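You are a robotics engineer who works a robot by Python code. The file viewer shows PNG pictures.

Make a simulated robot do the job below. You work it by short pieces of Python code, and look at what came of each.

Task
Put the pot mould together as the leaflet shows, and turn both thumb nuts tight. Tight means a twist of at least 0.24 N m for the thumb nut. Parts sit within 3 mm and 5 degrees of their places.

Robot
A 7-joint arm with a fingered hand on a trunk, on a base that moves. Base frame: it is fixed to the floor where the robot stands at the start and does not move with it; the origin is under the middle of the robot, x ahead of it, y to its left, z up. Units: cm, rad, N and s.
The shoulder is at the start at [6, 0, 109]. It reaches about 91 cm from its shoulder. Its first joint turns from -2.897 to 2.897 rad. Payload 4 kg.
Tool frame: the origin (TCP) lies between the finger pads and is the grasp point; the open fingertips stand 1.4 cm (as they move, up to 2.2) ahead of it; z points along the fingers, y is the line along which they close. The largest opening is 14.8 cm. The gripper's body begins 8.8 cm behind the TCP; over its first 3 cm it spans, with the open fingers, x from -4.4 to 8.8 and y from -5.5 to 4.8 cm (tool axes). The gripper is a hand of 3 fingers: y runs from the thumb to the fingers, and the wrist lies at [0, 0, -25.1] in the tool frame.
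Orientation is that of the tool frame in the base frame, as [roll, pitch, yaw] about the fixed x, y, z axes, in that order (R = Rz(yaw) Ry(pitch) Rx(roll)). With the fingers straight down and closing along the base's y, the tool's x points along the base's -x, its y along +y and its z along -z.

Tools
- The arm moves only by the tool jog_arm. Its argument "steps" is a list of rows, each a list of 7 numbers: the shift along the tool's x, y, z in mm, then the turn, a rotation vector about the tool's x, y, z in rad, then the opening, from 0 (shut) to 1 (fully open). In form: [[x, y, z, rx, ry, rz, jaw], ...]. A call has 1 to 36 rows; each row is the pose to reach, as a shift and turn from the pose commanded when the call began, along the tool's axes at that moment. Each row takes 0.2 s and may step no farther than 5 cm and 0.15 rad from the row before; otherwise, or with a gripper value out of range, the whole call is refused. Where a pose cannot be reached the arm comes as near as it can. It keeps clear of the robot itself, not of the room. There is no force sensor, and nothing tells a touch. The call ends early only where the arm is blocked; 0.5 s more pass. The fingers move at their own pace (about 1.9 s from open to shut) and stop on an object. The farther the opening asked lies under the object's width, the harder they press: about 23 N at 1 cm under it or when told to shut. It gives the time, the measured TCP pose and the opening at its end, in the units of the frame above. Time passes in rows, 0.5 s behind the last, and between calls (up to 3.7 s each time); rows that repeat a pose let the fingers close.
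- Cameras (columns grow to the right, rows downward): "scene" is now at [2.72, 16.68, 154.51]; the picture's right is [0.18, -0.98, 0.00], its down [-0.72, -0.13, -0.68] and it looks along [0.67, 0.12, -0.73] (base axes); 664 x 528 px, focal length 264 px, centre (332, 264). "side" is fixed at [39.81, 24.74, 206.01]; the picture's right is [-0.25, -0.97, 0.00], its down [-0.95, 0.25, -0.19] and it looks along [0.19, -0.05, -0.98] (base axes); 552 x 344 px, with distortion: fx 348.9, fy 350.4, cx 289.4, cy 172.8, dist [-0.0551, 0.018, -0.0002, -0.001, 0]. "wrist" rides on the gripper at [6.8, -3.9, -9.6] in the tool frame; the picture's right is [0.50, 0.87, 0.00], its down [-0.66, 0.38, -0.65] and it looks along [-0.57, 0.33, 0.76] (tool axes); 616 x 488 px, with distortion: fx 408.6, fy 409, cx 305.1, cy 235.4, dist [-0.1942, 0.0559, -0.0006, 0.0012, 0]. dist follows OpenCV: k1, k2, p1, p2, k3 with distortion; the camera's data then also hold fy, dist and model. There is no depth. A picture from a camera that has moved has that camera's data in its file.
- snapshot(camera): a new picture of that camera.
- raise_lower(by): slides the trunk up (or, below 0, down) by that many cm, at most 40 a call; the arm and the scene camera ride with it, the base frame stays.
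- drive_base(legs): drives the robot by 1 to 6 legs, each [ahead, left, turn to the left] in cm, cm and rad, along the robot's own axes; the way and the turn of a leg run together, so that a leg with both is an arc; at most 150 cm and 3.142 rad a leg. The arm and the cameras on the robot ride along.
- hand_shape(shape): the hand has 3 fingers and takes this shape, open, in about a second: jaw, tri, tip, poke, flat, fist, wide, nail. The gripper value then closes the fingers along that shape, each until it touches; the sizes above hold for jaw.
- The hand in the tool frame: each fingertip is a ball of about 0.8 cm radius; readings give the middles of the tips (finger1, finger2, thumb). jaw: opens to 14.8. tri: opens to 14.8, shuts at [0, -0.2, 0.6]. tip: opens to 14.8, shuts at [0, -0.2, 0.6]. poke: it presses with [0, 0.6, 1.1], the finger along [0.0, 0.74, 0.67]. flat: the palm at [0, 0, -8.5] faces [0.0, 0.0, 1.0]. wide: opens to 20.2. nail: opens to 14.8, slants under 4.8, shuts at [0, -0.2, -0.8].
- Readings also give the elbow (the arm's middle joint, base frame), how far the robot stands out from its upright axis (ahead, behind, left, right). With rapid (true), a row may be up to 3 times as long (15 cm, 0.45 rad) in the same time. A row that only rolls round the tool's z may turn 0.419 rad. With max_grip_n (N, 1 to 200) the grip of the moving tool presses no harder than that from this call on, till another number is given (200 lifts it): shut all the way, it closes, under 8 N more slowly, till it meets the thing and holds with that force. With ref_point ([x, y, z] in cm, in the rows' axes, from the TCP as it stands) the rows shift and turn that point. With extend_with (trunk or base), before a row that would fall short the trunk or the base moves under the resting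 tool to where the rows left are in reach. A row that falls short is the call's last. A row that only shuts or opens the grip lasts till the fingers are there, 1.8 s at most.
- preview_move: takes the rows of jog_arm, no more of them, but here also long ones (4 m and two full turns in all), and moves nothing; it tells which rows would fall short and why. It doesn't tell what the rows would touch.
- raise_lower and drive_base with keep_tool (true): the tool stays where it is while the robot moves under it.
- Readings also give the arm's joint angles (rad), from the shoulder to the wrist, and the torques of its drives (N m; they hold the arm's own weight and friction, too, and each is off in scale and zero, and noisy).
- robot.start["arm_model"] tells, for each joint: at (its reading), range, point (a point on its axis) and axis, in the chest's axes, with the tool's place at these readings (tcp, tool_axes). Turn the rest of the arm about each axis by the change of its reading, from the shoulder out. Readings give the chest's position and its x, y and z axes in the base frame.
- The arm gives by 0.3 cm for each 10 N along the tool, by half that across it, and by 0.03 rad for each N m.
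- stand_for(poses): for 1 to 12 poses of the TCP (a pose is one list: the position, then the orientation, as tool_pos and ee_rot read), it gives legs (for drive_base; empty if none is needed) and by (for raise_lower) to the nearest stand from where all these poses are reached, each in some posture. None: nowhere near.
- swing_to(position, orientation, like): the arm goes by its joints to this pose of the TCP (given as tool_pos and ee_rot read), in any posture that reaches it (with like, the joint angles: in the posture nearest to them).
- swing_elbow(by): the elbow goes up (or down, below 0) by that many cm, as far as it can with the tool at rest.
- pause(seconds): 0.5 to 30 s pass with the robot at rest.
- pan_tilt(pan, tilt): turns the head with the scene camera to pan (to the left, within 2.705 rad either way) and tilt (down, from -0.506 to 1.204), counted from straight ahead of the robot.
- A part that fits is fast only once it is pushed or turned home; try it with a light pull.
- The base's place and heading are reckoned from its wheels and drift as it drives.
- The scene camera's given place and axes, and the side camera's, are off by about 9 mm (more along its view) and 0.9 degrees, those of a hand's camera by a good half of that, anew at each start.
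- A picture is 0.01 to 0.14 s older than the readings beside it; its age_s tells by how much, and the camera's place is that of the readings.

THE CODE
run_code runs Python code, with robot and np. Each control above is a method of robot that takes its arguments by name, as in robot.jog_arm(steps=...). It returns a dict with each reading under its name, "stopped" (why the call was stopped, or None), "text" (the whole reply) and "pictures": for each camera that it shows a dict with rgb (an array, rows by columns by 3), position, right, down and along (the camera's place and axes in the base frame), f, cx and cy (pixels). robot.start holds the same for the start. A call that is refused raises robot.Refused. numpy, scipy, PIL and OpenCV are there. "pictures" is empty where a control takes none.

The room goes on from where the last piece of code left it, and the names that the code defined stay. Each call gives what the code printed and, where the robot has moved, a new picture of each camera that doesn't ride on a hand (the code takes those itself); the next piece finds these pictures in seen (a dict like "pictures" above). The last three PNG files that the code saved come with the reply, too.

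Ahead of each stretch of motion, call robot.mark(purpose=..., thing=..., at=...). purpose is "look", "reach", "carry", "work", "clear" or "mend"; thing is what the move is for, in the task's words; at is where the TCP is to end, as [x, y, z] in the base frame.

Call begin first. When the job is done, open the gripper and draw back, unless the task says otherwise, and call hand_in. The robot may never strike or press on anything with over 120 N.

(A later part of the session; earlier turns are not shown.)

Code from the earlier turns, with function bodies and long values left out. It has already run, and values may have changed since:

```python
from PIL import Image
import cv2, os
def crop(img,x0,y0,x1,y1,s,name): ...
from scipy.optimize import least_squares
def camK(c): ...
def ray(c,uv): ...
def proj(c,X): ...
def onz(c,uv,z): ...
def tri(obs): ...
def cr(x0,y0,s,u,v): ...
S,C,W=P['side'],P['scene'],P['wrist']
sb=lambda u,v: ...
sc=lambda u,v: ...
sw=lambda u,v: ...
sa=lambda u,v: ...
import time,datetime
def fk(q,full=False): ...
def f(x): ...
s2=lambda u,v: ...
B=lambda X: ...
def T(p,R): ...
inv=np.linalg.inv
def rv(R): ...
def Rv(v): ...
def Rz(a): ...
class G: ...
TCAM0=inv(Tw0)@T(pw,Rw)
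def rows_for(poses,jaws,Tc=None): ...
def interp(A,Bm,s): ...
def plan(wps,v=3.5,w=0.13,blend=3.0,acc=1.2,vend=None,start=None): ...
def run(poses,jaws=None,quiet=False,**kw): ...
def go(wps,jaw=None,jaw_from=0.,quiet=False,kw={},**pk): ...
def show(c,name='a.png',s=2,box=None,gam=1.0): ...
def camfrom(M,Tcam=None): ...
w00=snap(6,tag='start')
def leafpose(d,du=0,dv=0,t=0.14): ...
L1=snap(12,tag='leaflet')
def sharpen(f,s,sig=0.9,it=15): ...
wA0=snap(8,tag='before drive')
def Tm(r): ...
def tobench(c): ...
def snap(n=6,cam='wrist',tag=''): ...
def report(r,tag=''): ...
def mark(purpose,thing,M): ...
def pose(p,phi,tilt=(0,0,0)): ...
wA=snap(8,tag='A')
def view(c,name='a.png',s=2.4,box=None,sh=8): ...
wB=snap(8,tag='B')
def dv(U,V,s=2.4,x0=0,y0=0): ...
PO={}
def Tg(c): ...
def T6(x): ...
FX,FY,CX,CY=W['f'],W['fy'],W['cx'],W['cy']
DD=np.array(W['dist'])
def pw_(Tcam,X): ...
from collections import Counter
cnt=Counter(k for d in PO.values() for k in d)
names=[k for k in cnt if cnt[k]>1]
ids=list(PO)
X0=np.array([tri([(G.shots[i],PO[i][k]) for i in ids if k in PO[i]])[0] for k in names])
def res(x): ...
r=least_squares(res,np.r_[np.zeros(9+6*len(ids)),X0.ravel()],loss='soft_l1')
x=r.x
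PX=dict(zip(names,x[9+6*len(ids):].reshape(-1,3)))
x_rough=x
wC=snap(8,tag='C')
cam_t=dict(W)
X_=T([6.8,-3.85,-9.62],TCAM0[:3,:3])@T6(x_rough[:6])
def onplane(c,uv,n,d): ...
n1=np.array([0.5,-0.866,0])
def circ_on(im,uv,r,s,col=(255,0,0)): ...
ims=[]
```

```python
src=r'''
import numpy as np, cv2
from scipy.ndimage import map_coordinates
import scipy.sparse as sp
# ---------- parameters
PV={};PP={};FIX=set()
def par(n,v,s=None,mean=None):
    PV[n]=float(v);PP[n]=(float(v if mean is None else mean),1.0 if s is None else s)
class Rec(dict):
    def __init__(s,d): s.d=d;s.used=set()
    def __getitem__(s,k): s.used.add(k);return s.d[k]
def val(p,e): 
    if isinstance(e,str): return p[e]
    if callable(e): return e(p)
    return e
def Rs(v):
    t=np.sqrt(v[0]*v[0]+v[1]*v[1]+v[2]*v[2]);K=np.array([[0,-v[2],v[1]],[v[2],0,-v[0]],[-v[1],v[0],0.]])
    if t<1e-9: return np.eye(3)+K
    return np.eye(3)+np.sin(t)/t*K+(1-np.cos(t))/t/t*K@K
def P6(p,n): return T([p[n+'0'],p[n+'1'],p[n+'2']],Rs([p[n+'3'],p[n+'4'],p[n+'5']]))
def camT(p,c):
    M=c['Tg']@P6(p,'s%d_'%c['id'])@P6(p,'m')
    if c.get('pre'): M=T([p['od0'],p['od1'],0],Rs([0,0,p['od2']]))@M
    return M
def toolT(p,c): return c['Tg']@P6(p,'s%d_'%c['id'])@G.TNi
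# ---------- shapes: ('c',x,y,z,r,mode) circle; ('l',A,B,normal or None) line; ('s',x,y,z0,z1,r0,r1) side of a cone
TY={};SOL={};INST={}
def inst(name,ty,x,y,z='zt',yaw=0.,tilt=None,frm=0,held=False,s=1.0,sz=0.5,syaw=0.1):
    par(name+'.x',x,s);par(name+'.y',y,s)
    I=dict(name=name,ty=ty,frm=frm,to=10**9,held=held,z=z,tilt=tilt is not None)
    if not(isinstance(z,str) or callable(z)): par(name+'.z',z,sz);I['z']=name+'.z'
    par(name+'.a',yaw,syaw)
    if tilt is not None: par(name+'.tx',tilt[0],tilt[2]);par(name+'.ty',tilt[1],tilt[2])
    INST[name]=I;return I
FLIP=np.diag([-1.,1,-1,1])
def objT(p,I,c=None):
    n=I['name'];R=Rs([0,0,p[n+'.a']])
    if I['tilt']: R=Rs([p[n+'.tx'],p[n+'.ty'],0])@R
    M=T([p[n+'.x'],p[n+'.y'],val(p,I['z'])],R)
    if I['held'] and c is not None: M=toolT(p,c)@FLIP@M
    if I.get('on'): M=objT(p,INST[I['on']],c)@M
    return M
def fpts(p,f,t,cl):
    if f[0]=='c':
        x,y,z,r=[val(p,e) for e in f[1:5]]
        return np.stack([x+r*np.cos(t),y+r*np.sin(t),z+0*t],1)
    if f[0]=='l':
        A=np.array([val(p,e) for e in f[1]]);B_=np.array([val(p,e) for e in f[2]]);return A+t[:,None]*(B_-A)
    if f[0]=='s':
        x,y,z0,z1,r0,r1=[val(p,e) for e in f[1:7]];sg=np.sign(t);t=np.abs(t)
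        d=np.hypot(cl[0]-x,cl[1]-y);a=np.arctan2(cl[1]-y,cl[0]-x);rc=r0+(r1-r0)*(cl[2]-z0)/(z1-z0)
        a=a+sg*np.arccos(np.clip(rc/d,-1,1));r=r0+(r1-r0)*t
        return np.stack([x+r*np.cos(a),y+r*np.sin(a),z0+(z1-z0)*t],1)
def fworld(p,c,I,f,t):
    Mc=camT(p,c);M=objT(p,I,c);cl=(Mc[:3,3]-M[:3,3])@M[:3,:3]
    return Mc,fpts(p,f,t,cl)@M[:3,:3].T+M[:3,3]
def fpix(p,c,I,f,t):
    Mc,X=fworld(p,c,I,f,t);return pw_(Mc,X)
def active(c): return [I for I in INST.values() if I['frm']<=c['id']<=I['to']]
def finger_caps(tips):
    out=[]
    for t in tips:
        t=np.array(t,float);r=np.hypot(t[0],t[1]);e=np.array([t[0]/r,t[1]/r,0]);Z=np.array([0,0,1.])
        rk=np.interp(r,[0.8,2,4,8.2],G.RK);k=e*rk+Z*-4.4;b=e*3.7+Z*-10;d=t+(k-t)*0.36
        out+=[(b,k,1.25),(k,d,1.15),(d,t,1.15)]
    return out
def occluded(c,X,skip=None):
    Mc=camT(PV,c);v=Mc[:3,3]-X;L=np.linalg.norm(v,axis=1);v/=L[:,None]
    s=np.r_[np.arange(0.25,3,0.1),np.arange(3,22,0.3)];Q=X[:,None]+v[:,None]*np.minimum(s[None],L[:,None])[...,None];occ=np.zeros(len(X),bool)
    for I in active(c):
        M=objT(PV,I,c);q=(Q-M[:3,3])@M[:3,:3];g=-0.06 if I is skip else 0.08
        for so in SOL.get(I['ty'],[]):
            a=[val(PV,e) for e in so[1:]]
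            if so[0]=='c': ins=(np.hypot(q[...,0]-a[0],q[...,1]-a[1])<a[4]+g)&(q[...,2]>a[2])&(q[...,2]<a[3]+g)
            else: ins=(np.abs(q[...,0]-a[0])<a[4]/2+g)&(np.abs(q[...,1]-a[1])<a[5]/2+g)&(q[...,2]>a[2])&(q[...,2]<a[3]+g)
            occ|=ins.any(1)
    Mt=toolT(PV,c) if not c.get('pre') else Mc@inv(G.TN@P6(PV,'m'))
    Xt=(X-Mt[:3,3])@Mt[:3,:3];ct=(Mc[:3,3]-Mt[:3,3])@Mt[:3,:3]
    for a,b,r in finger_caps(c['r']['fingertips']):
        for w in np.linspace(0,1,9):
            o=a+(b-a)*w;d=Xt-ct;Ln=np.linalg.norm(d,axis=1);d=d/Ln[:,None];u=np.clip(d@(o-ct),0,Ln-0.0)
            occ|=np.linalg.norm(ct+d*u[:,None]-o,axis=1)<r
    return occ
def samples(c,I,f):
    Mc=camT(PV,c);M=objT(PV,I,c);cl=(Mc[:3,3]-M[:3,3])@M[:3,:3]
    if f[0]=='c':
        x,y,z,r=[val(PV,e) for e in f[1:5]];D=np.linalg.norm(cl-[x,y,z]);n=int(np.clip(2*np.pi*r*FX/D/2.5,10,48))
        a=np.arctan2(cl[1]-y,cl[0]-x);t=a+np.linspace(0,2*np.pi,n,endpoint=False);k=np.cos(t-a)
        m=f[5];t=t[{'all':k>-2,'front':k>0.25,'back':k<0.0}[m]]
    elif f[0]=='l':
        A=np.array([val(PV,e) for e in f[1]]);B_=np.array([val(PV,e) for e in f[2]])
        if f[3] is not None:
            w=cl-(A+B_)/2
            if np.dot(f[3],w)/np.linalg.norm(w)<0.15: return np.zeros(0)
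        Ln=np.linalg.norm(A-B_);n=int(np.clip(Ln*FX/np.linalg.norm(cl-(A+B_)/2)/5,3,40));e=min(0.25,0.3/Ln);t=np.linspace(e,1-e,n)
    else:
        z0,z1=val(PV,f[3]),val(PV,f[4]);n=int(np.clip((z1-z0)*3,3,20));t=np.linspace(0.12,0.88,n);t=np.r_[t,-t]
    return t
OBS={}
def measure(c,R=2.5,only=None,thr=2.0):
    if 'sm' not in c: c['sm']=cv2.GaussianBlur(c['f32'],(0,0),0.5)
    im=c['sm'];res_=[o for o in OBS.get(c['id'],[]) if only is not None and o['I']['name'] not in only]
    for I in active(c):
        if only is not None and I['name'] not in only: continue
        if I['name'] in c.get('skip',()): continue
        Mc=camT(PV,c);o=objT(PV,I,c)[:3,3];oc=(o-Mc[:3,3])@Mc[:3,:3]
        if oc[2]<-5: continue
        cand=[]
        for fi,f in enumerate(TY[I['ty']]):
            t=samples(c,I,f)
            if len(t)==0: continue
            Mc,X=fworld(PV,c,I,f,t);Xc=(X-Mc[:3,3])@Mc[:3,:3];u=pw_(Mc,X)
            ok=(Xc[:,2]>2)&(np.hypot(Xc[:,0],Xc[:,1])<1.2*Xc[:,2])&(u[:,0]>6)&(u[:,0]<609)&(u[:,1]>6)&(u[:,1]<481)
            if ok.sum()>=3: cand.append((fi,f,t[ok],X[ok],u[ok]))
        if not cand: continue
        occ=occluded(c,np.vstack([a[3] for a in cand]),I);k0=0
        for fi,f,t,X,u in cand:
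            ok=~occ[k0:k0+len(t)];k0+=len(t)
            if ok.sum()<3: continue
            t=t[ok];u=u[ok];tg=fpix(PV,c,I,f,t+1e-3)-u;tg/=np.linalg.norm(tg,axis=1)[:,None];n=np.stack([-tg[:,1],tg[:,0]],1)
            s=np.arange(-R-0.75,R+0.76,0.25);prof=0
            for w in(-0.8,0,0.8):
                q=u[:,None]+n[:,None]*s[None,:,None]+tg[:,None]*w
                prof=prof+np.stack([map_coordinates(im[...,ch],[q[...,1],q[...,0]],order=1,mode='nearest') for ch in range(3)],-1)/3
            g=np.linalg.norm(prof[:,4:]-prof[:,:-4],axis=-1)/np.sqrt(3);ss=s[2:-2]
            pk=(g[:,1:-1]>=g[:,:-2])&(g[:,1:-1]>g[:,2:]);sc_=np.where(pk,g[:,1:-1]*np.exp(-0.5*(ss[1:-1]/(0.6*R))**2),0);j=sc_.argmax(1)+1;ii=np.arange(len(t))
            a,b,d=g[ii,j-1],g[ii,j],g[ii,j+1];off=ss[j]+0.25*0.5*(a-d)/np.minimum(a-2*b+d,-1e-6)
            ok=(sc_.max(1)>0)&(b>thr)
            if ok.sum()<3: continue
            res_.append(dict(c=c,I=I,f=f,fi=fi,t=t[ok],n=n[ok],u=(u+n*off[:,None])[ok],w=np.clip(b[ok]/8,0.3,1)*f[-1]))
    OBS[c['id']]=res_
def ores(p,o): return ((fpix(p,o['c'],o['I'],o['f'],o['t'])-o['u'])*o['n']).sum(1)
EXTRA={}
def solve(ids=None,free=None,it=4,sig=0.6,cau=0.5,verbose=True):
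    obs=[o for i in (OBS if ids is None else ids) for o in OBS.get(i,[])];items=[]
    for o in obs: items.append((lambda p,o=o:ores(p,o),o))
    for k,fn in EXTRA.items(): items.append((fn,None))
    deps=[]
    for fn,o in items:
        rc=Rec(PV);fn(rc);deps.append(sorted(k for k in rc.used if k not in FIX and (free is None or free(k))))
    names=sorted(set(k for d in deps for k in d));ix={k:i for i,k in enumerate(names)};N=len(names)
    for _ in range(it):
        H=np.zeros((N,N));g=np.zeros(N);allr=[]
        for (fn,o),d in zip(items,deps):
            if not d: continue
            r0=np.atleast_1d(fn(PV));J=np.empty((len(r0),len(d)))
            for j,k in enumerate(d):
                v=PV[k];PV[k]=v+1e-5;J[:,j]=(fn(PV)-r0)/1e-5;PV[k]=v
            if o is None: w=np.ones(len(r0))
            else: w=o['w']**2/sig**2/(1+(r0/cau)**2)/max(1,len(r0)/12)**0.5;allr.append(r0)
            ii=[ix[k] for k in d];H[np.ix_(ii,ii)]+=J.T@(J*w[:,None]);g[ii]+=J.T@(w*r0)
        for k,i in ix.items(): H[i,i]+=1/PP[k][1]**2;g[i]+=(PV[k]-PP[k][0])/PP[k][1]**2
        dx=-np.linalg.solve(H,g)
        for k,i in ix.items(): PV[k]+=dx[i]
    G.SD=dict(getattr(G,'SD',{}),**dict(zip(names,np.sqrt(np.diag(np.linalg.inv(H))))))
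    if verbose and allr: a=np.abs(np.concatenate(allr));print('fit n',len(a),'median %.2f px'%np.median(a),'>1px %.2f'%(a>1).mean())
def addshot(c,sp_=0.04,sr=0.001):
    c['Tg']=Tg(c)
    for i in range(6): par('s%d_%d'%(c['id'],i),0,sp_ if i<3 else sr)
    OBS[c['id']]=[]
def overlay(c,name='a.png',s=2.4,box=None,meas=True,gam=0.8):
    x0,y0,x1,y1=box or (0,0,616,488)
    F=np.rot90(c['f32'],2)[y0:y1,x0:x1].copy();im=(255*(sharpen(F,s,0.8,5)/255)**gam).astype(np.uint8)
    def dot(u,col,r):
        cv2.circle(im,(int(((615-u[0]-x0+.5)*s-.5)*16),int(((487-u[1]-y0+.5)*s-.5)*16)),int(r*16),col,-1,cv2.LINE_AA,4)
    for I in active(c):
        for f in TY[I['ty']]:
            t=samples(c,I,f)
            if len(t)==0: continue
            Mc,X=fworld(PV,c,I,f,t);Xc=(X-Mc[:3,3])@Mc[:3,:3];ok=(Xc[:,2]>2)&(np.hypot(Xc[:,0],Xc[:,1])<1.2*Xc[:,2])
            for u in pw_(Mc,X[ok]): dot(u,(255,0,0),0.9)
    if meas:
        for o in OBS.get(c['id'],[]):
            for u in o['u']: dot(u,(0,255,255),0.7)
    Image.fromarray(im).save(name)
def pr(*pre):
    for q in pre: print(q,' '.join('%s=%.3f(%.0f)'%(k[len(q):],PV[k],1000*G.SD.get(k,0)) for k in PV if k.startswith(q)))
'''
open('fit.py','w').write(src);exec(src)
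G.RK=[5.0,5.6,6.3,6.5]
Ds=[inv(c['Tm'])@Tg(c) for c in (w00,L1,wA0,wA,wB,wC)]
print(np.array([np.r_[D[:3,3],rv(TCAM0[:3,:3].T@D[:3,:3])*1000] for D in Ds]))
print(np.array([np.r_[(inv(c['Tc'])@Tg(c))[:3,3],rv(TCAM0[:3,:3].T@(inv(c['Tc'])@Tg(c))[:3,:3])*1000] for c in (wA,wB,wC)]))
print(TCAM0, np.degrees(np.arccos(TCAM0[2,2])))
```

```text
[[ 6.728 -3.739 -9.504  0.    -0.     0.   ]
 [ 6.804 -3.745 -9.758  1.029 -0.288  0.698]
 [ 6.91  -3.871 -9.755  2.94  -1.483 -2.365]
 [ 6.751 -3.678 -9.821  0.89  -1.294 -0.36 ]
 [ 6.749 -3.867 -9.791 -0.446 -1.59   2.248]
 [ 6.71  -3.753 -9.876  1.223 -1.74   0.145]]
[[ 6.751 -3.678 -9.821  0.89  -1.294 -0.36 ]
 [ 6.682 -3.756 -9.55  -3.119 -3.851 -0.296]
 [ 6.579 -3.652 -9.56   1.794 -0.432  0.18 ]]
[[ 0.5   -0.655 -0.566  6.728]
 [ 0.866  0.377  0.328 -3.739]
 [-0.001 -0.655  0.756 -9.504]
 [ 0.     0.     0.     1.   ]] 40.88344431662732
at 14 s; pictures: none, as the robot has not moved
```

```python
G.TN=T([6.79,-3.85,-9.66],TCAM0[:3,:3]@Rv([0.001,-0.001,0]));G.TNi=inv(G.TN)
PO[wC['id']]={k:dv(*v) for k,v in dict(spcB=(746,876),plugB=(734,561),t1=(962,1098),tFL=(777,1130),ring=(1082,327),sprue=(1189,240),bFL=(1375,872)).items()}
del PO[wC['id']]['bFL']
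cnt=Counter(k for d in PO.values() for k in d);names=[k for k in cnt if cnt[k]>1];ids=list(PO)
X0=np.array([tri([(G.shots[i],PO[i][k]) for i in ids if k in PO[i]])[0] for k in names])
e2=np.array([-0.866,0.5,0]);Z=np.array([0,0,1.])
FPT=np.array([e2*6.5-4.45*Z,e2*7.75-1.2*Z,e2*8.1-0.1*Z,e2*6.4-4.4*Z,e2*4.6-1.1*Z,e2*4.0+0*Z]);FU=np.array([dv(u,0,2)[0] for u in(581.5,588,591.5,580.5,584.5,587)])
def res2(x): return np.r_[res(x),(pw_(G.TN@T6(x[:6]),FPT)[:,0]-FU)/1.0]
r=least_squares(res2,np.r_[np.zeros(9+6*len(ids)),X0.ravel()],loss='soft_l1');x=r.x
print(x[:9],x[9:9+6*len(ids)].reshape(-1,6),np.sqrt(np.mean(r.fun[9+6*len(ids):]**2))*.4,r.fun[-6:])
print(np.sqrt(np.diag(inv(r.jac.T@r.jac)))[:9])
PX=dict(zip(names,x[9+6*len(ids):].reshape(-1,3)));x_rough=x
print({k:PX[k].round(2).tolist() for k in names})
```

```text
[-0.675  0.261  0.29  -0.009  0.002  0.009  0.256  0.121 -0.003] [[-0.044 -0.073  0.054  0.001 -0.    -0.001]
 [ 0.049  0.023  0.025  0.001  0.     0.   ]
 [ 0.017  0.015  0.    -0.001  0.     0.001]
 [-0.008  0.007 -0.045 -0.001 -0.    -0.001]
 [-0.004  0.003 -0.026  0.    -0.     0.   ]] 0.2863725731429151 [ 0.327 -0.416  0.296 -0.139 -0.366  0.111]
[0.059 0.385 0.428 0.004 0.003 0.003 0.158 0.217 0.002]
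{'b1': [70.75, 26.17, 87.77], 'b2': [71.32, 22.23, 87.76], 'b3': [72.01, 17.81, 87.71], 'b4': [72.48, 13.34, 87.93], 'b5': [73.09, 9.42, 87.84], 'bBL': [73.03, 28.44, 87.9], 'bFL': [67.83, 27.74, 87.45], 'bBR': [76.17, 7.78, 87.68], 't2': [57.81, 23.96, 87.75], 't3': [57.55, 15.48, 87.53], 'tBR': [60.36, 13.51, 87.1], 'tFR': [54.77, 13.5, 87.71], 'tFL': [55.3, 34.32, 88.11], 'BBL': [87.58, 22.19, 87.86], 'BBR': [87.28, -1.56, 87.62], 'BFL': [78.71, 22.47, 87.02], 'BFR': [77.9, -1.34, 87.39], 'postR': [82.34, 1.93, 100.1], 'nut1': [87.36, 38.04, 88.22], 'nut2': [82.32, 36.17, 88.1], 'plugA': [89.36, 30.4, 90.09], 'plugC': [55.67, 1.04, 90.11], 'spcA': [76.62, 30.83, 90.3], 'sprA': [80.35, 30.14, 89.08], 'r1': [86.83, -7.28, 87.32], 'r2': [82.45, -6.96, 87.23], 'sgL': [96.63, 50.36, 90.83], 'sgR': [92.97, 35.12, 92.85], 'peg1': [65.88, 20.7, 87.65], 'peg2': [65.84, 15.2, 87.51], 'blk': [65.54, 6.28, 87.76], 'pin1': [75.31, -6.34, 93.26], 'core1': [65.49, -2.2, 90.2], 'core2': [65.35, -8.15, 90.17], 'gBL': [62.18, -4.28, 89.32], 'ring': [81.88, 44.39, 87.23], 'sprue': [90.21, 44.19, 87.74], 'gp1': [82.7, 12.63, 91.42], 'gp2': [82.56, 8.2, 91.42], 'rBL': [91.39, -4.86, 87.23], 'rBR': [90.7, -10.39, 87.31], 't1': [57.87, 32.32, 88.33], 'tBL': [60.83, 34.33, 87.88], 'plugB': [62.58, 42.59, 90.72], 'spcB': [57.57, 37.28, 90.57], 'sprB': [67.41, 46.01, 89.65], 'matFL': [51.48, 48.57, 86.41], 'pin2': [75.27, -12.32, 93.21], 'pin3': [75.2, -18.31, 93.12], 'core3': [65.28, -14.11, 90.23], 'g1': [59.48, -6.22, 89.22], 'g2': [59.43, -10.19, 89.24], 'g3': [59.25, -14.65, 89.28]}
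at 14 s; pictures: none, as the robot has not moved
```

```python
for i in range(6): par('m%d'%i,x_rough[i],0.45 if i<3 else 0.008,mean=0)
par('od0',x_rough[6],1,0);par('od1',x_rough[7],1,0);par('od2',x_rough[8],0.01,0)
par('zt',86.45,1)
for k,v in dict(sp_r=1.3,sp_ri=0.57,sp_h=4.1,pl_r=1.7,pl_h=3.9,pl_hh=1.0,pl_rb=1.45,nu_r=1.6,nu_h=1.7,nu_hk=0.9,nu_ri=0.42,ri_r=2.3,ri_ri=1.25,ri_h=0.9,sg_r=0.65,sg_h=3.0,
 bl_L=21,bl_W=5.4,bl_h=1.2,D=8.5,E=4.5,bl_r1=0.57,bl_r2=0.72,tp_L=21,tp_W=5.4,tp_h=0.8,tp_r1=0.57,tp_r2=0.62,B_L=24,B_W=9,B_h=1.2,B_rp=0.5,B_hp=10.3,B_rt=0.4,B_ht=12.5,B_rg=0.25,B_hg=3.8,F=2.25,
 gr_L=21,gr_W=5.4,gr_h=2.8,gr_r1=0.57,gr_r2=1.5,rd_L=13,rd_W=5.4,rd_h=0.8,rd_r=0.3,co_r=1.0,co_ri=0.28,pn_r=0.7,pn_rs=0.15,su_r=1.2,su_h=2.0).items(): par(k,v,0.3)
par('co_z',3.75,0.5);par('pn_z',6.75,0.5)
neg=lambda k,s=-1:(lambda p:s*p[k])
def boxf(pre,z0=0,w=1.0):
    hx=lambda s:neg(pre+'_W',s/2);hy=lambda s:neg(pre+'_L',s/2);h=pre+'_h';out=[]
    cs=[(-1,-1),(1,-1),(1,1),(-1,1)];ns=[(0,-1,0),(1,0,0),(0,1,0),(-1,0,0)]
    for i in range(4):
        a,b=cs[i],cs[(i+1)%4]
        out.append(('l',(hx(a[0]),hy(a[1]),h),(hx(b[0]),hy(b[1]),h),None,w))
        out.append(('l',(hx(a[0]),hy(a[1]),z0),(hx(b[0]),hy(b[1]),z0),ns[i],w*0.8))
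    return out
def holes(h,*lst):
    out=[]
    for k,r in lst:
        for y in ([0] if k==0 else [k,neg(k)]): out.append(('c',0,y,h,r,'all',1.0))
    return out
sub=lambda a,b:(lambda p:p[a]-p[b]);add=lambda a,b:(lambda p:p[a]+p[b])
TY['spacer']=[('c',0,0,'sp_h','sp_r','back',1.),('c',0,0,'sp_h','sp_ri','all',1.),('c',0,0,0,'sp_r','front',0.6),('s',0,0,0,'sp_h','sp_r','sp_r',0.7)];SOL['spacer']=[('c',0,0,0,'sp_h','sp_r')]
TY['plug']=[('c',0,0,'pl_h','pl_r','all',0.8),('s',0,0,0,sub('pl_h','pl_hh'),'pl_rb','pl_rb',0.5),('c',0,0,0,'pl_rb','front',0.5)];SOL['plug']=[('c',0,0,sub('pl_h','pl_hh'),'pl_h','pl_r'),('c',0,0,0,'pl_h','pl_rb')]
TY['nut']=[('c',0,0,'nu_h','nu_r','all',0.7),('c',0,0,'nu_h','nu_ri','all',1.),('c',0,0,sub('nu_h','nu_hk'),'nu_r','front',0.6)];SOL['nut']=[('c',0,0,sub('nu_h','nu_hk'),'nu_h','nu_r')]
TY['ring']=[('c',0,0,'ri_h','ri_r','all',1.),('c',0,0,'ri_h','ri_ri','all',1.),('c',0,0,0,'ri_r','front',1.)];SOL['ring']=[('c',0,0,0,'ri_h','ri_r')]
TY['spring']=[('c',0,0,'sg_h','sg_r','back',0.7),('s',0,0,0,'sg_h','sg_r','sg_r',0.5),('c',0,0,0,'sg_r','front',0.5)];SOL['spring']=[('c',0,0,0,'sg_h','sg_r')]
TY['blue']=boxf('bl')+holes('bl_h',('D','bl_r1'),('E','bl_r2'),(0,'bl_r2'))
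TY['top']=boxf('tp')+holes('tp_h',('D','tp_r1'),(0,'tp_r2'))
TY['green']=boxf('gr')+holes('gr_h',('D','gr_r1'),('E','gr_r2'),(0,'gr_r2'))
TY['red']=boxf('rd')+holes('rd_h',('F','rd_r'))
TY['base']=boxf('B')
for ty,pre in dict(blue='bl',top='tp',green='gr',red='rd',base='B').items(): SOL[ty]=[('b',0,0,0,pre+'_h',pre+'_W',pre+'_L')]
for y in('D',neg('D')):
    TY['base']+=[('s',0,y,lambda p:p['B_h']+3,add('B_h','B_hp'),'B_rp','B_rp',1.)];SOL['base']+=[('c',0,y,0,add('B_h','B_hp'),'B_rp'),('c',0,y,0,add('B_h','B_ht'),'B_rt')]
TY['core']=[('c',0,0,0,'co_r','all',1.)];SOL['core']=[('c',0,0,-2.5,0,'co_r')]
TY['pin']=[('c',0,0,0,'pn_r','all',0.7)];SOL['pin']=[('c',0,0,-0.2,0,'pn_r')]
TY['sprue']=[('c',0,0,'su_h','su_r','back',0.6)];SOL['sprue']=[('c',0,0,1,'su_h','su_r')]
TY['rack']=[];SOL['rack']=[('b',0,0,0,3.0,2.4,15.5)]
INST.clear()
inst('spcA','spacer',*PX['spcA'][:2]);inst('spcB','spacer',*PX['spcB'][:2])
for k in('plugA','plugB','plugC'): inst(k,'plug',*PX[k][:2])
for k in('nut1','nut2'): inst(k,'nut',*PX[k][:2])
inst('ring','ring',*PX['ring'][:2]);inst('sprue','sprue',89.3,43.6)
for k in('sprA','sprB'): inst(k,'spring',*PX[k][:2])
inst('blue','blue',71.92,17.8,yaw=0.139);inst('top','top',57.75,23.9,z=86.7,yaw=-0.018,tilt=(0.03,0,0.03));inst('green','green',59.3,-14.68,yaw=-0.015)
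inst('red','red',84.64,-7.12,yaw=np.pi/2-0.073);inst('base','base',82.62,10.42,yaw=-0.025)
for k in('core1','core2','core3'): inst(k,'core',*PX[k][:2],z=add('zt','co_z'))
for k in('pin1','pin2','pin3'): inst(k,'pin',*PX[k][:2],z=add('zt','pn_z'))
inst('rack','rack',75.25,-12.3)
for n,i in enumerate(ids):
    addshot(G.shots[i])
    for j in range(6): PV['s%d_%d'%(i,j)]=x_rough[9+6*n+j]
def fing(p): return (pw_(G.TN@P6(p,'m'),FPT)[:,0]-FU)/1.2
EXTRA['fing']=fing
t0=time.time()
for R_,cau in[(4,2),(3,1),(2.5,0.6),(2,0.4)]:
    for i in ids: measure(G.shots[i],R_)
    solve(it=2,cau=cau)
print(time.time()-t0)
pr('m','od','zt','sp_','pl_','nu_','ri_','sg_','bl_','tp_','B_','gr_','rd_','co_','pn_','D','E','F')
for i in ids: pr('s%d_'%i)
overlay(wA,'a.png');overlay(wB,'b.png');overlay(wC,'c.png')
```

```text
fit n 3997 median 0.26 px >1px 0.13
fit n 4131 median 0.22 px >1px 0.09
fit n 4112 median 0.21 px >1px 0.07
fit n 4103 median 0.21 px >1px 0.05
16.36197280883789
m 0=-0.601(30) 1=0.206(223) 2=0.429(246) 3=-0.007(1) 4=-0.002(1) 5=0.009(1)
od 0=0.219(79) 1=0.180(104) 2=-0.003(1)
zt =86.179(319)
sp_ r=1.382(8) ri=0.637(6) h=3.950(30)
pl_ r=1.871(9) h=3.639(34) hh=1.000(300) rb=1.585(25)
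nu_ r=1.704(19) h=1.663(69) hk=0.928(44) ri=0.446(14)
ri_ r=2.465(14) ri=1.379(14) h=0.913(19)
sg_ r=0.673(23) h=2.863(78)
bl_ L=20.936(50) W=5.624(22) h=1.340(17) r1=0.581(10) r2=0.779(7)
tp_ L=20.887(53) W=5.700(28) h=0.562(55) r1=0.639(9) r2=0.715(14)
B_ L=23.694(59) W=9.674(44) h=1.541(27) rp=0.564(8) hp=10.300(300) rt=0.400(0) ht=12.500(0) rg=0.250(0) hg=3.800(0)
gr_ L=20.852(55) W=5.549(32) h=2.918(24) r1=0.580(14) r2=1.585(9)
rd_ L=13.405(123) W=5.547(27) h=0.928(42) r=0.319(18)
co_ r=1.052(8) ri=0.280(0) z=3.952(32)
pn_ r=0.786(21) rs=0.150(0) z=6.963(68)
D =8.450(20)
E =4.479(14)
F =2.242(30)
s10_ 0=-0.020(36) 1=-0.070(33) 2=0.067(31) 3=0.001(1) 4=-0.001(1) 5=-0.000(1)
s13_ 0=0.029(29) 1=0.033(28) 2=0.023(26) 3=0.002(1) 4=0.001(1) 5=0.001(1)
s7_ 0=0.009(36) 1=0.029(35) 2=-0.011(36) 3=-0.002(1) 4=0.000(1) 5=0.000(1)
s0_ 0=-0.000(36) 1=0.015(35) 2=-0.044(32) 3=-0.001(1) 4=-0.000(1) 5=0.000(1)
s14_ 0=-0.004(34) 1=-0.007(32) 2=-0.033(33) 3=-0.001(1) 4=0.000(1) 5=-0.001(1)
at 14 s; pictures: a.png, b.png, c.png
```

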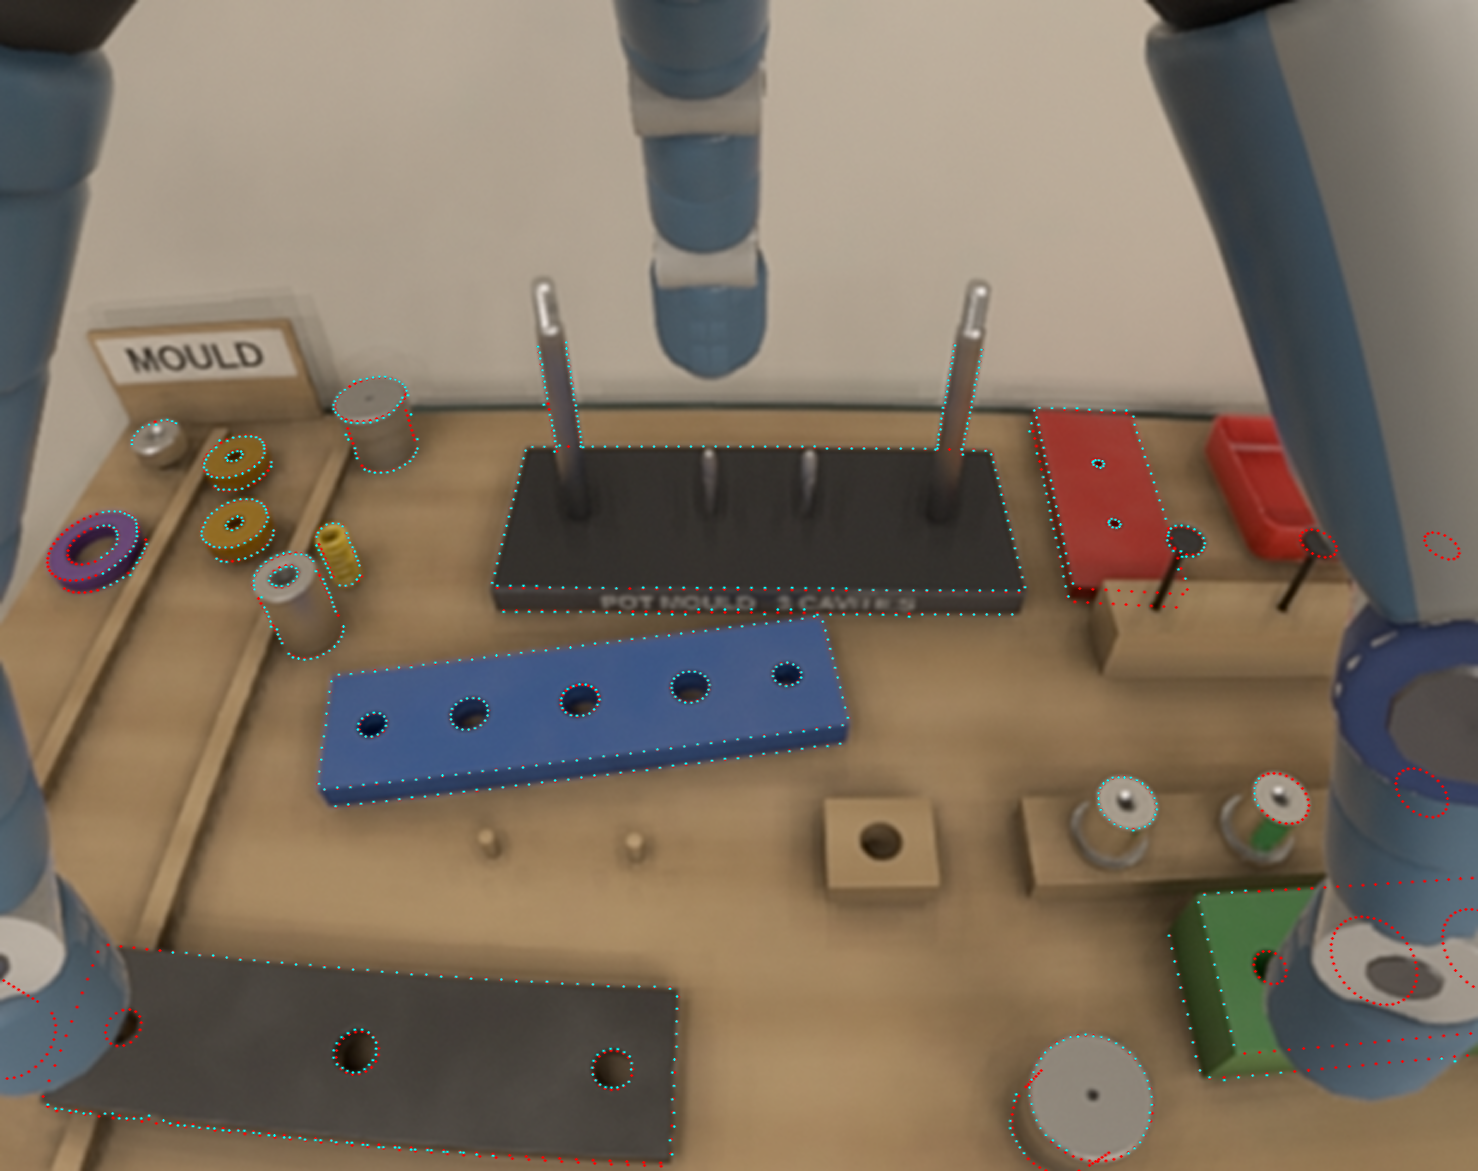

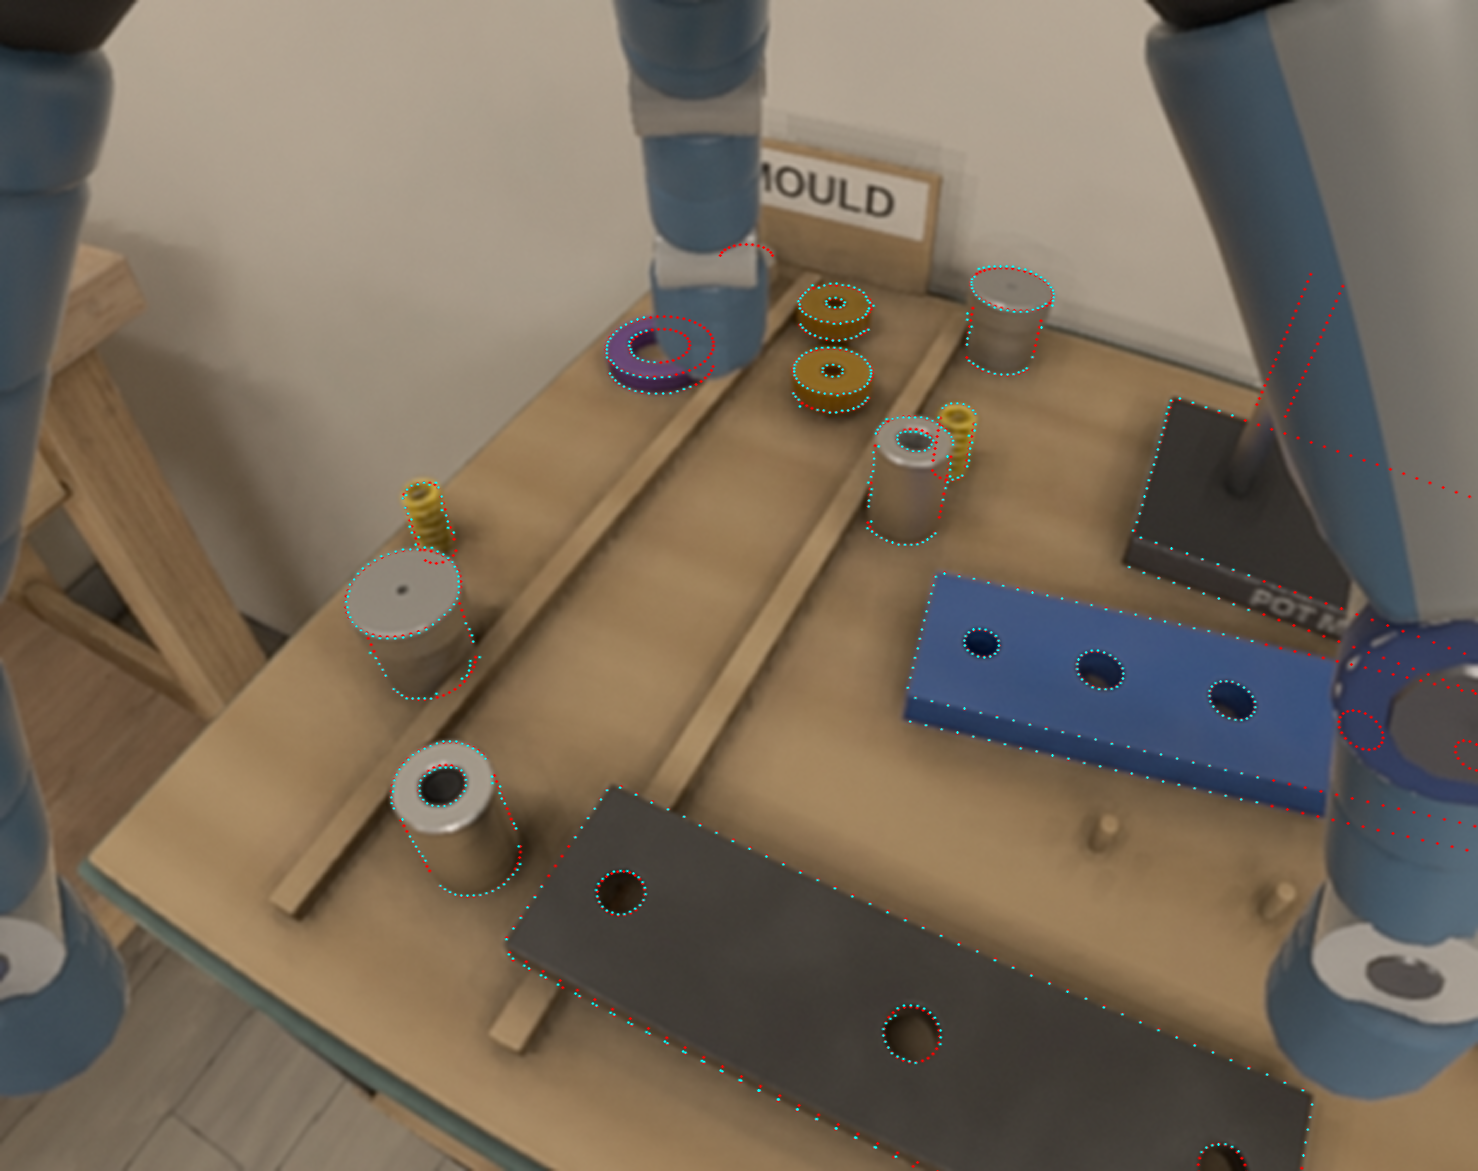

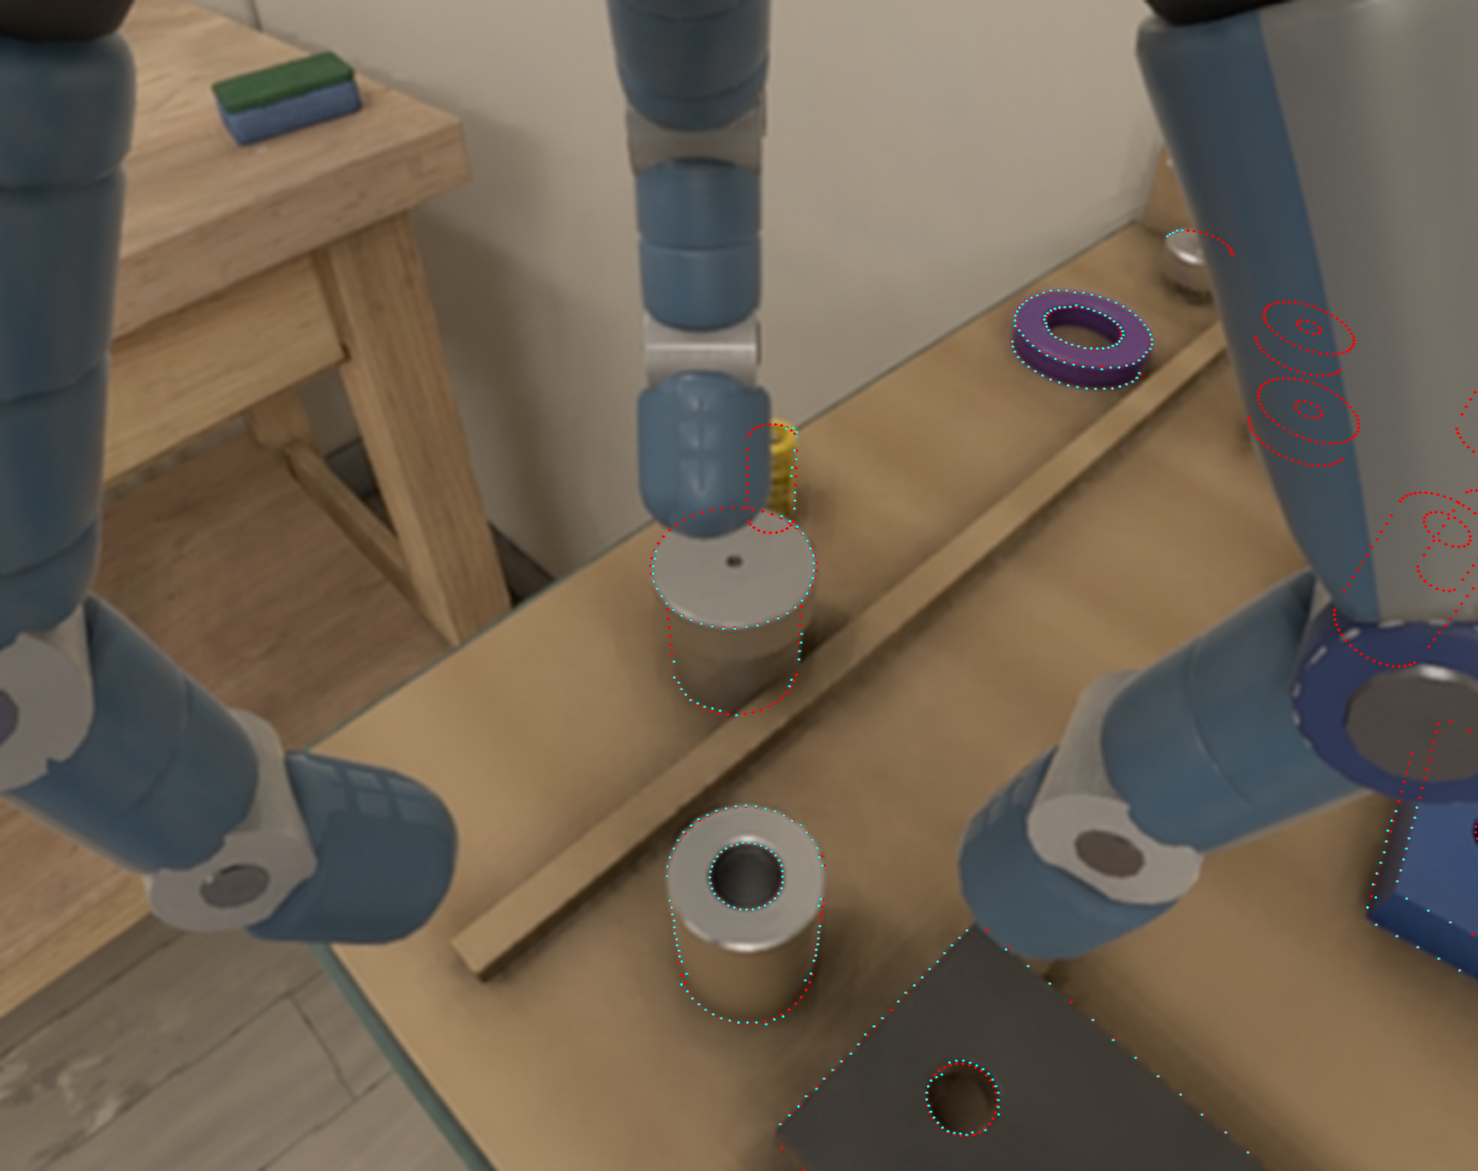

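```python
def tipov(c,name,rad=0.8,s=2):
    X_=G.TN@P6(PV,'m')
    im=cv2.resize(np.rot90(c['rgb'],2).copy(),None,fx=s,fy=s,interpolation=cv2.INTER_CUBIC)
    for t in c['r']['fingertips']:
        t=np.array(t);v=t-X_[:3,3];v/=np.linalg.norm(v);a=np.cross(v,[0,0,1]);a/=np.linalg.norm(a);b=np.cross(v,a)
        for an in np.linspace(0,6.28,60):
            circ_on(im,pw_(X_,t+rad*(a*np.cos(an)+b*np.sin(an))),0.3,s);circ_on(im,pw_(X_,t+1.05*(a*np.cos(an)+b*np.sin(an))),0.3,s,(0,255,0))
    Image.fromarray(im).save(name)
tipov(wB,'a.png');tipov(wC,'b.png')
def track(c):
    M=toolT(PV,c);print(c['id'],c['tag'],'tool',M[:3,3].round(2),'-Tc',(M[:3,3]-c['Tc'][:3,3]).round(2),(1000*rv(M[:3,:3]@c['Tc'][:3,:3].T)).round(1),'-Tm',(M[:3,3]-c['Tm'][:3,3]).round(2))
for c in (wA,wB,wC): track(c)
print(G.TN@P6(PV,'m'))
pr(*[k+'.' for k in INST])
```

```text
10 A tool [ 56.44  11.72 110.06] -Tc [0.1  0.1  0.06] [-1.1  0.8 -0.4] -Tm [0.1  0.1  0.06]
13 B tool [ 55.67  28.11 102.91] -Tc [ 0.17  0.11 -0.09] [-0.4 -2.2 -2. ] -Tm [0.05 0.02 0.13]
14 C tool [57.18 37.68 96.42] -Tc [ 0.13  0.23 -0.08] [-0.1  0.1  1.2] -Tm [0.05 0.09 0.24]
[[ 0.492 -0.656 -0.572  6.112]
 [ 0.871  0.367  0.327 -4.153]
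 [-0.005 -0.659  0.752 -9.47 ]
 [ 0.     0.     0.     1.   ]]
spcA. x=76.637(128) y=30.722(79) a=0.000(100)
spcB. x=57.713(85) y=37.412(75) a=-0.001(100)
plugA. x=89.378(167) y=30.217(100) a=-0.001(100)
plugB. x=63.045(96) y=43.060(95) a=0.000(100)
plugC. x=55.659(115) y=0.973(55) a=-0.003(100)
nut1. x=87.569(172) y=37.960(118) a=-0.000(100)
nut2. x=82.408(155) y=36.048(105) a=0.000(100)
ring. x=81.919(136) y=44.297(115) a=0.001(100)
sprue. x=89.323(308) y=43.403(223) a=0.000(100)
sprA. x=80.298(152) y=29.983(91) a=-0.000(100)
sprB. x=67.573(123) y=46.125(129) a=0.000(100)
blue. x=72.021(123) y=17.698(56) a=0.145(2)
top. x=57.815(93) y=23.920(50) z=86.878(319) a=-0.021(2) tx=0.044(3) ty=0.003(11)
green. x=59.267(142) y=-14.745(77) a=-0.021(3)
red. x=84.654(181) y=-7.263(79) a=1.492(4)
base. x=82.553(152) y=10.303(66) a=-0.024(3)
core1. x=65.412(135) y=-2.260(59) a=-0.000(100)
core2. x=65.276(144) y=-8.220(68) a=0.000(100)
core3. x=65.148(153) y=-14.171(78) a=0.000(100)
pin1. x=75.265(170) y=-6.447(79) a=0.000(100)
pin2. x=75.148(189) y=-12.370(90) a=-0.000(100)
pin3. x=75.049(229) y=-18.397(123) a=0.000(100)
rack. x=75.250(0) y=-12.300(0) a=0.000(0)
at 14 s; pictures: a.png, b.png
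```

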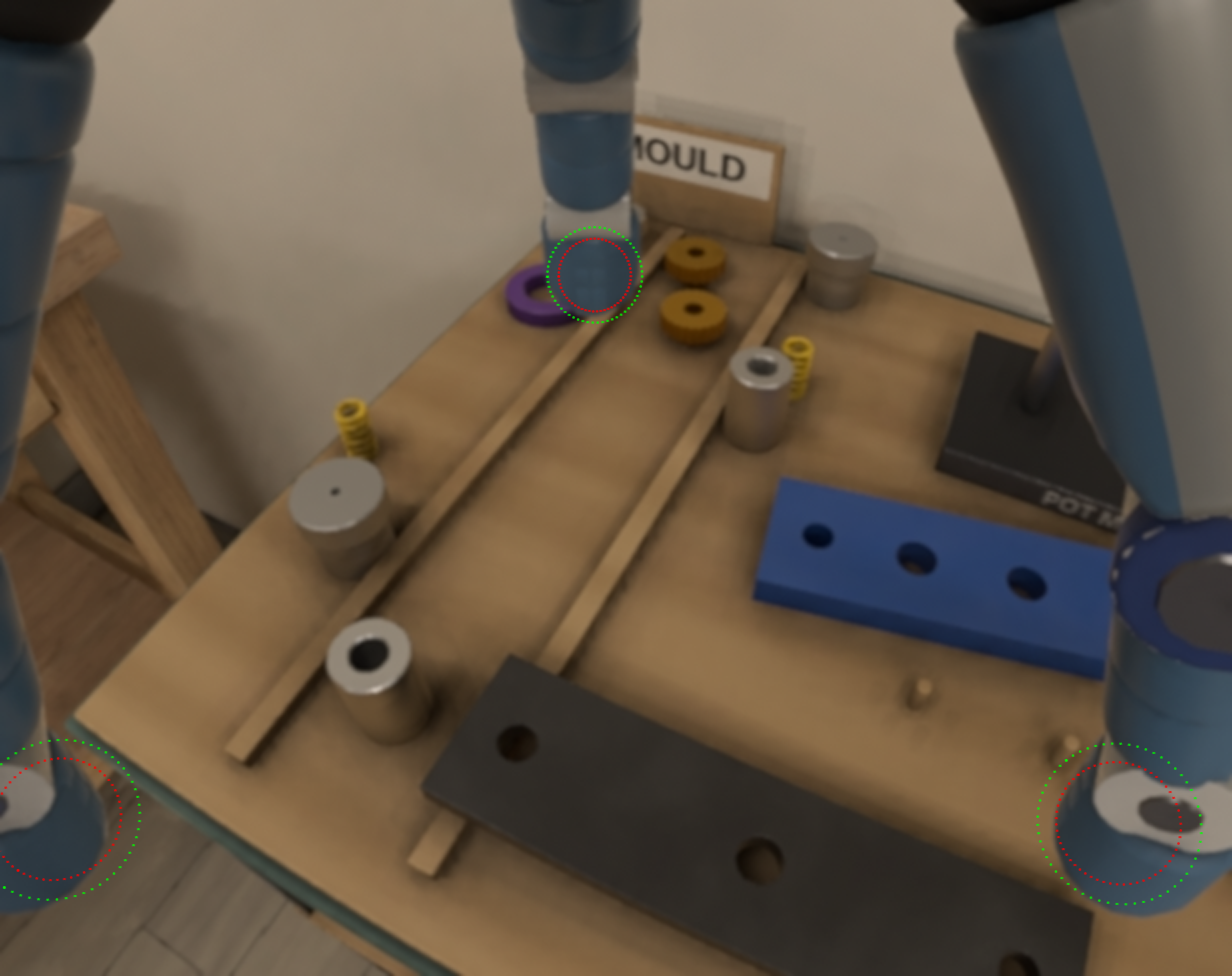

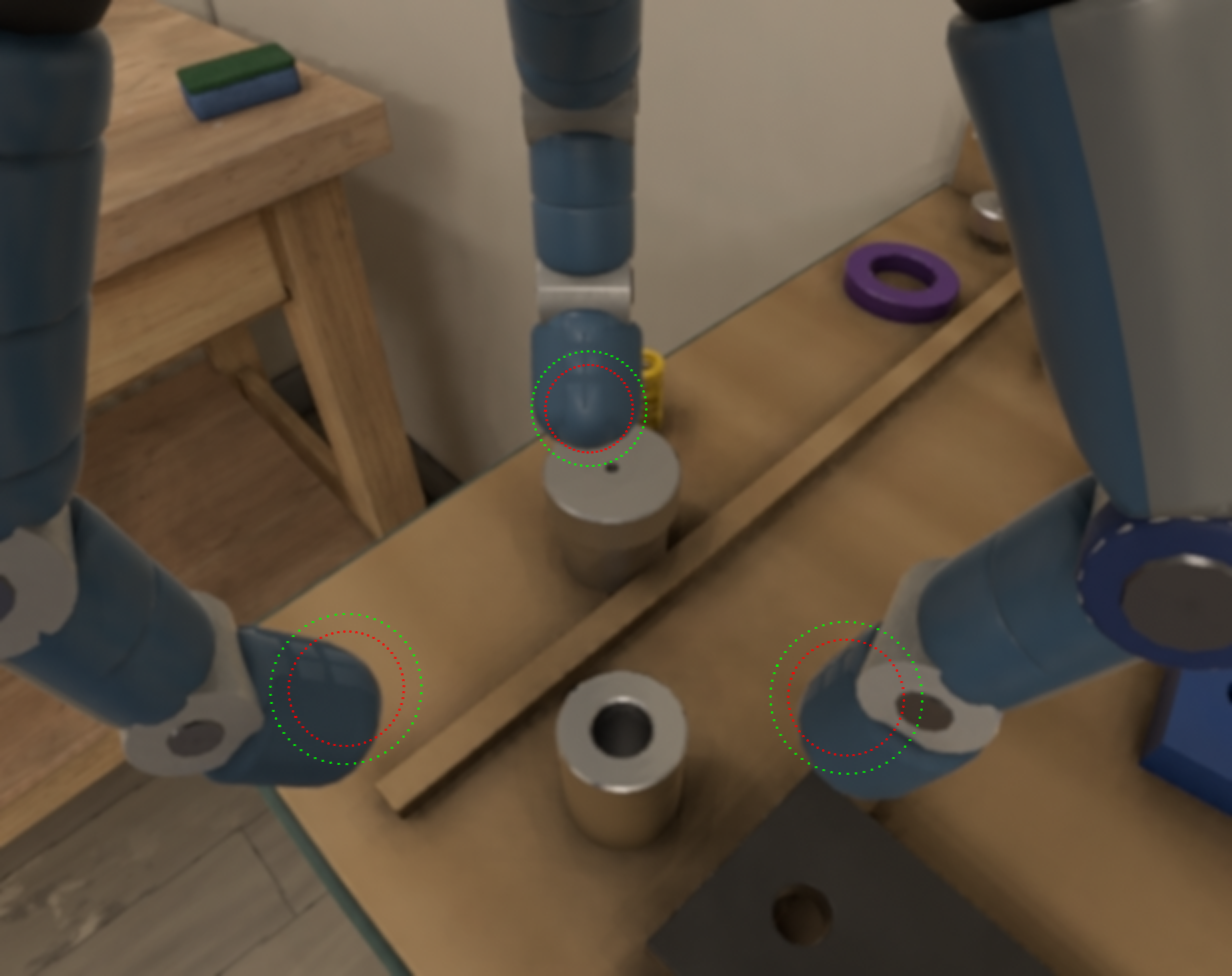

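```python
G.e=np.zeros(3);G.er=np.zeros(3)
def seterr(c,rot=True):
    M=toolT(PV,c);G.e=M[:3,3]-c['Tc'][:3,3];G.er=rv(M[:3,:3]@c['Tc'][:3,:3].T) if rot else np.zeros(3)
def want(M): return T(M[:3,3]-G.e,Rv(-G.er)@M[:3,:3])
def opn(w): return w/14.8
def xy(n): return objT(PV,INST[n])[:2,3]
def grip(force,jaw=0.):
    return run([G.Tc.copy()],[jaw],max_grip_n=force)
def look(tag='',n=8):
    c=snap(n,tag=tag);addshot(c);return c
seterr(wC,False)
M=want(pose([*xy('spcB'),PV['zt']+3.65],15))
mark('reach','spacer',M)
go([M],jaw=opn(4.6),v=1.8,acc=0.7)
c1=look('spcB pre');view(c1,'a.png',1.6)
```

```text
t 15.6 pos [57.58 37.21 89.81] err [-0.01  0.03 -0.1 ] [0.001 0.001 0.001] w 4.55 tips [[2.69, 1.58, 0.49], [-2.78, 1.46, 0.67], [0.04, -3.17, 0.59]] stop None
at 16 s; pictures: scene, side, a.png
```

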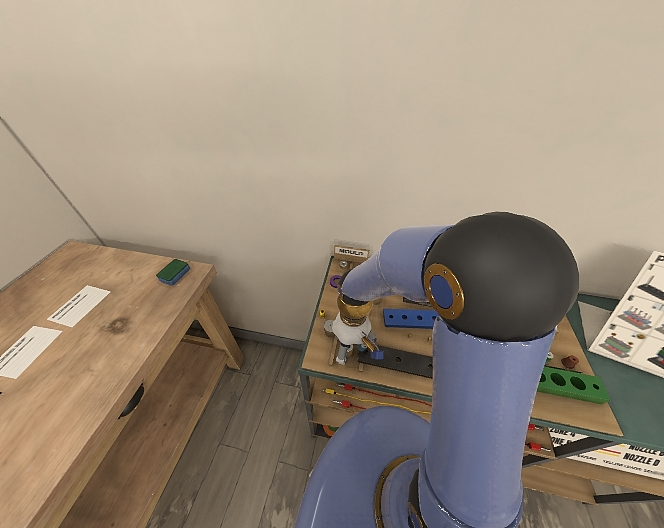

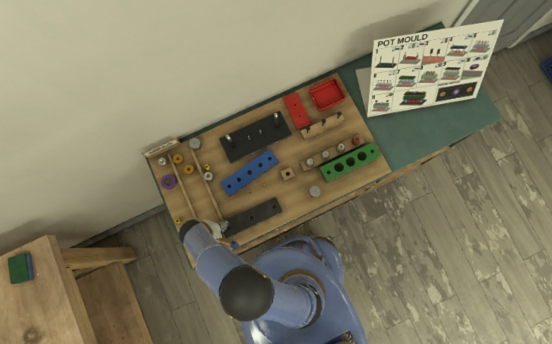

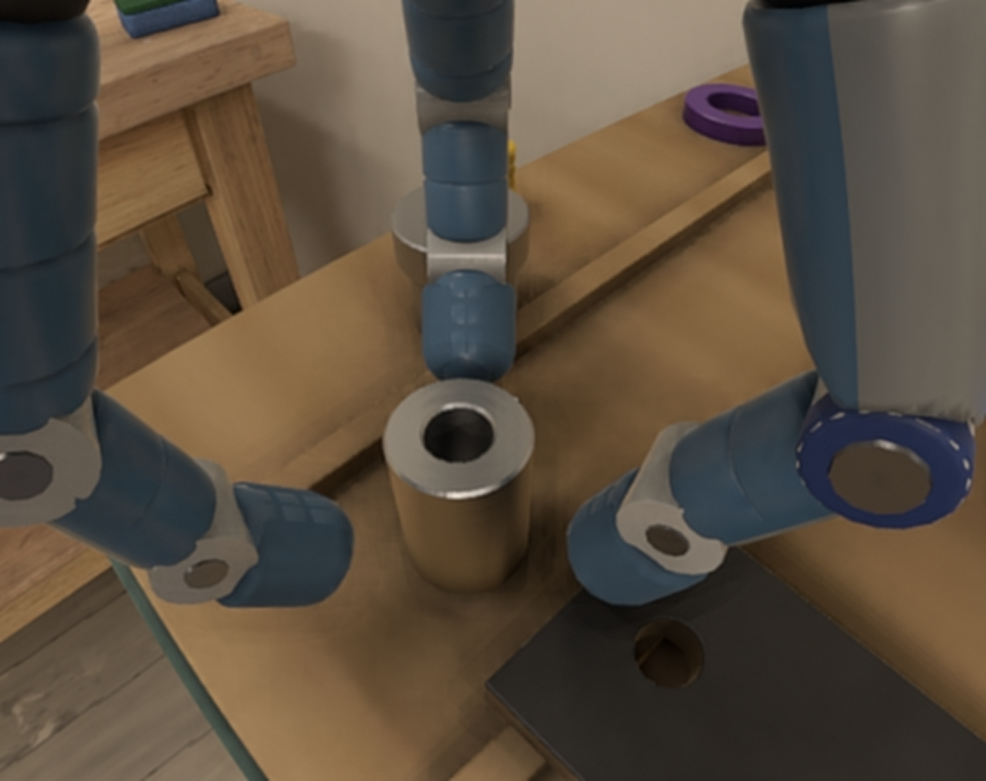

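```python
def fitshot(c,extra=(),R0=4,verbose=True):
    pre=('s%d_'%c['id'],)+tuple(e+'.' for e in extra)
    for R_,cau in[(R0,2),(3,1),(2,0.5)]:
        measure(c,R_);solve([c['id']],free=lambda k:k.startswith(pre),it=2,cau=cau,verbose=False)
def fitall(last=2,it=2):
    for i in list(OBS)[-last:]: measure(G.shots[i],2)
    solve(it=it,cau=0.4)
fitshot(c1);fitall();track(c1);pr('m','zt','spcB.','sp_','s%d_'%c1['id'])
print('spacer in tool',(inv(toolT(PV,c1))@objT(PV,INST['spcB']))[:3,3])
```

```text
fit n 4388 median 0.21 px >1px 0.06
17 spcB pre tool [57.74 37.26 89.84] -Tc [ 0.16  0.08 -0.06] [ 0.   1.  -1.2] -Tm [0.16 0.05 0.03]
m 0=-0.626(28) 1=0.415(218) 2=0.417(245) 3=-0.007(1) 4=-0.001(1) 5=0.008(1)
zt =86.096(318)
spcB. x=57.862(74) y=37.550(67) a=0.003(100)
sp_ r=1.395(7) ri=0.641(5) h=3.952(27)
s17_ 0=0.010(28) 1=0.095(27) 2=-0.076(30) 3=-0.001(1) 4=-0.000(1) 5=0.000(1)
spacer in tool [-0.195  0.243  3.749]
at 16 s; pictures: none, as the robot has not moved
```

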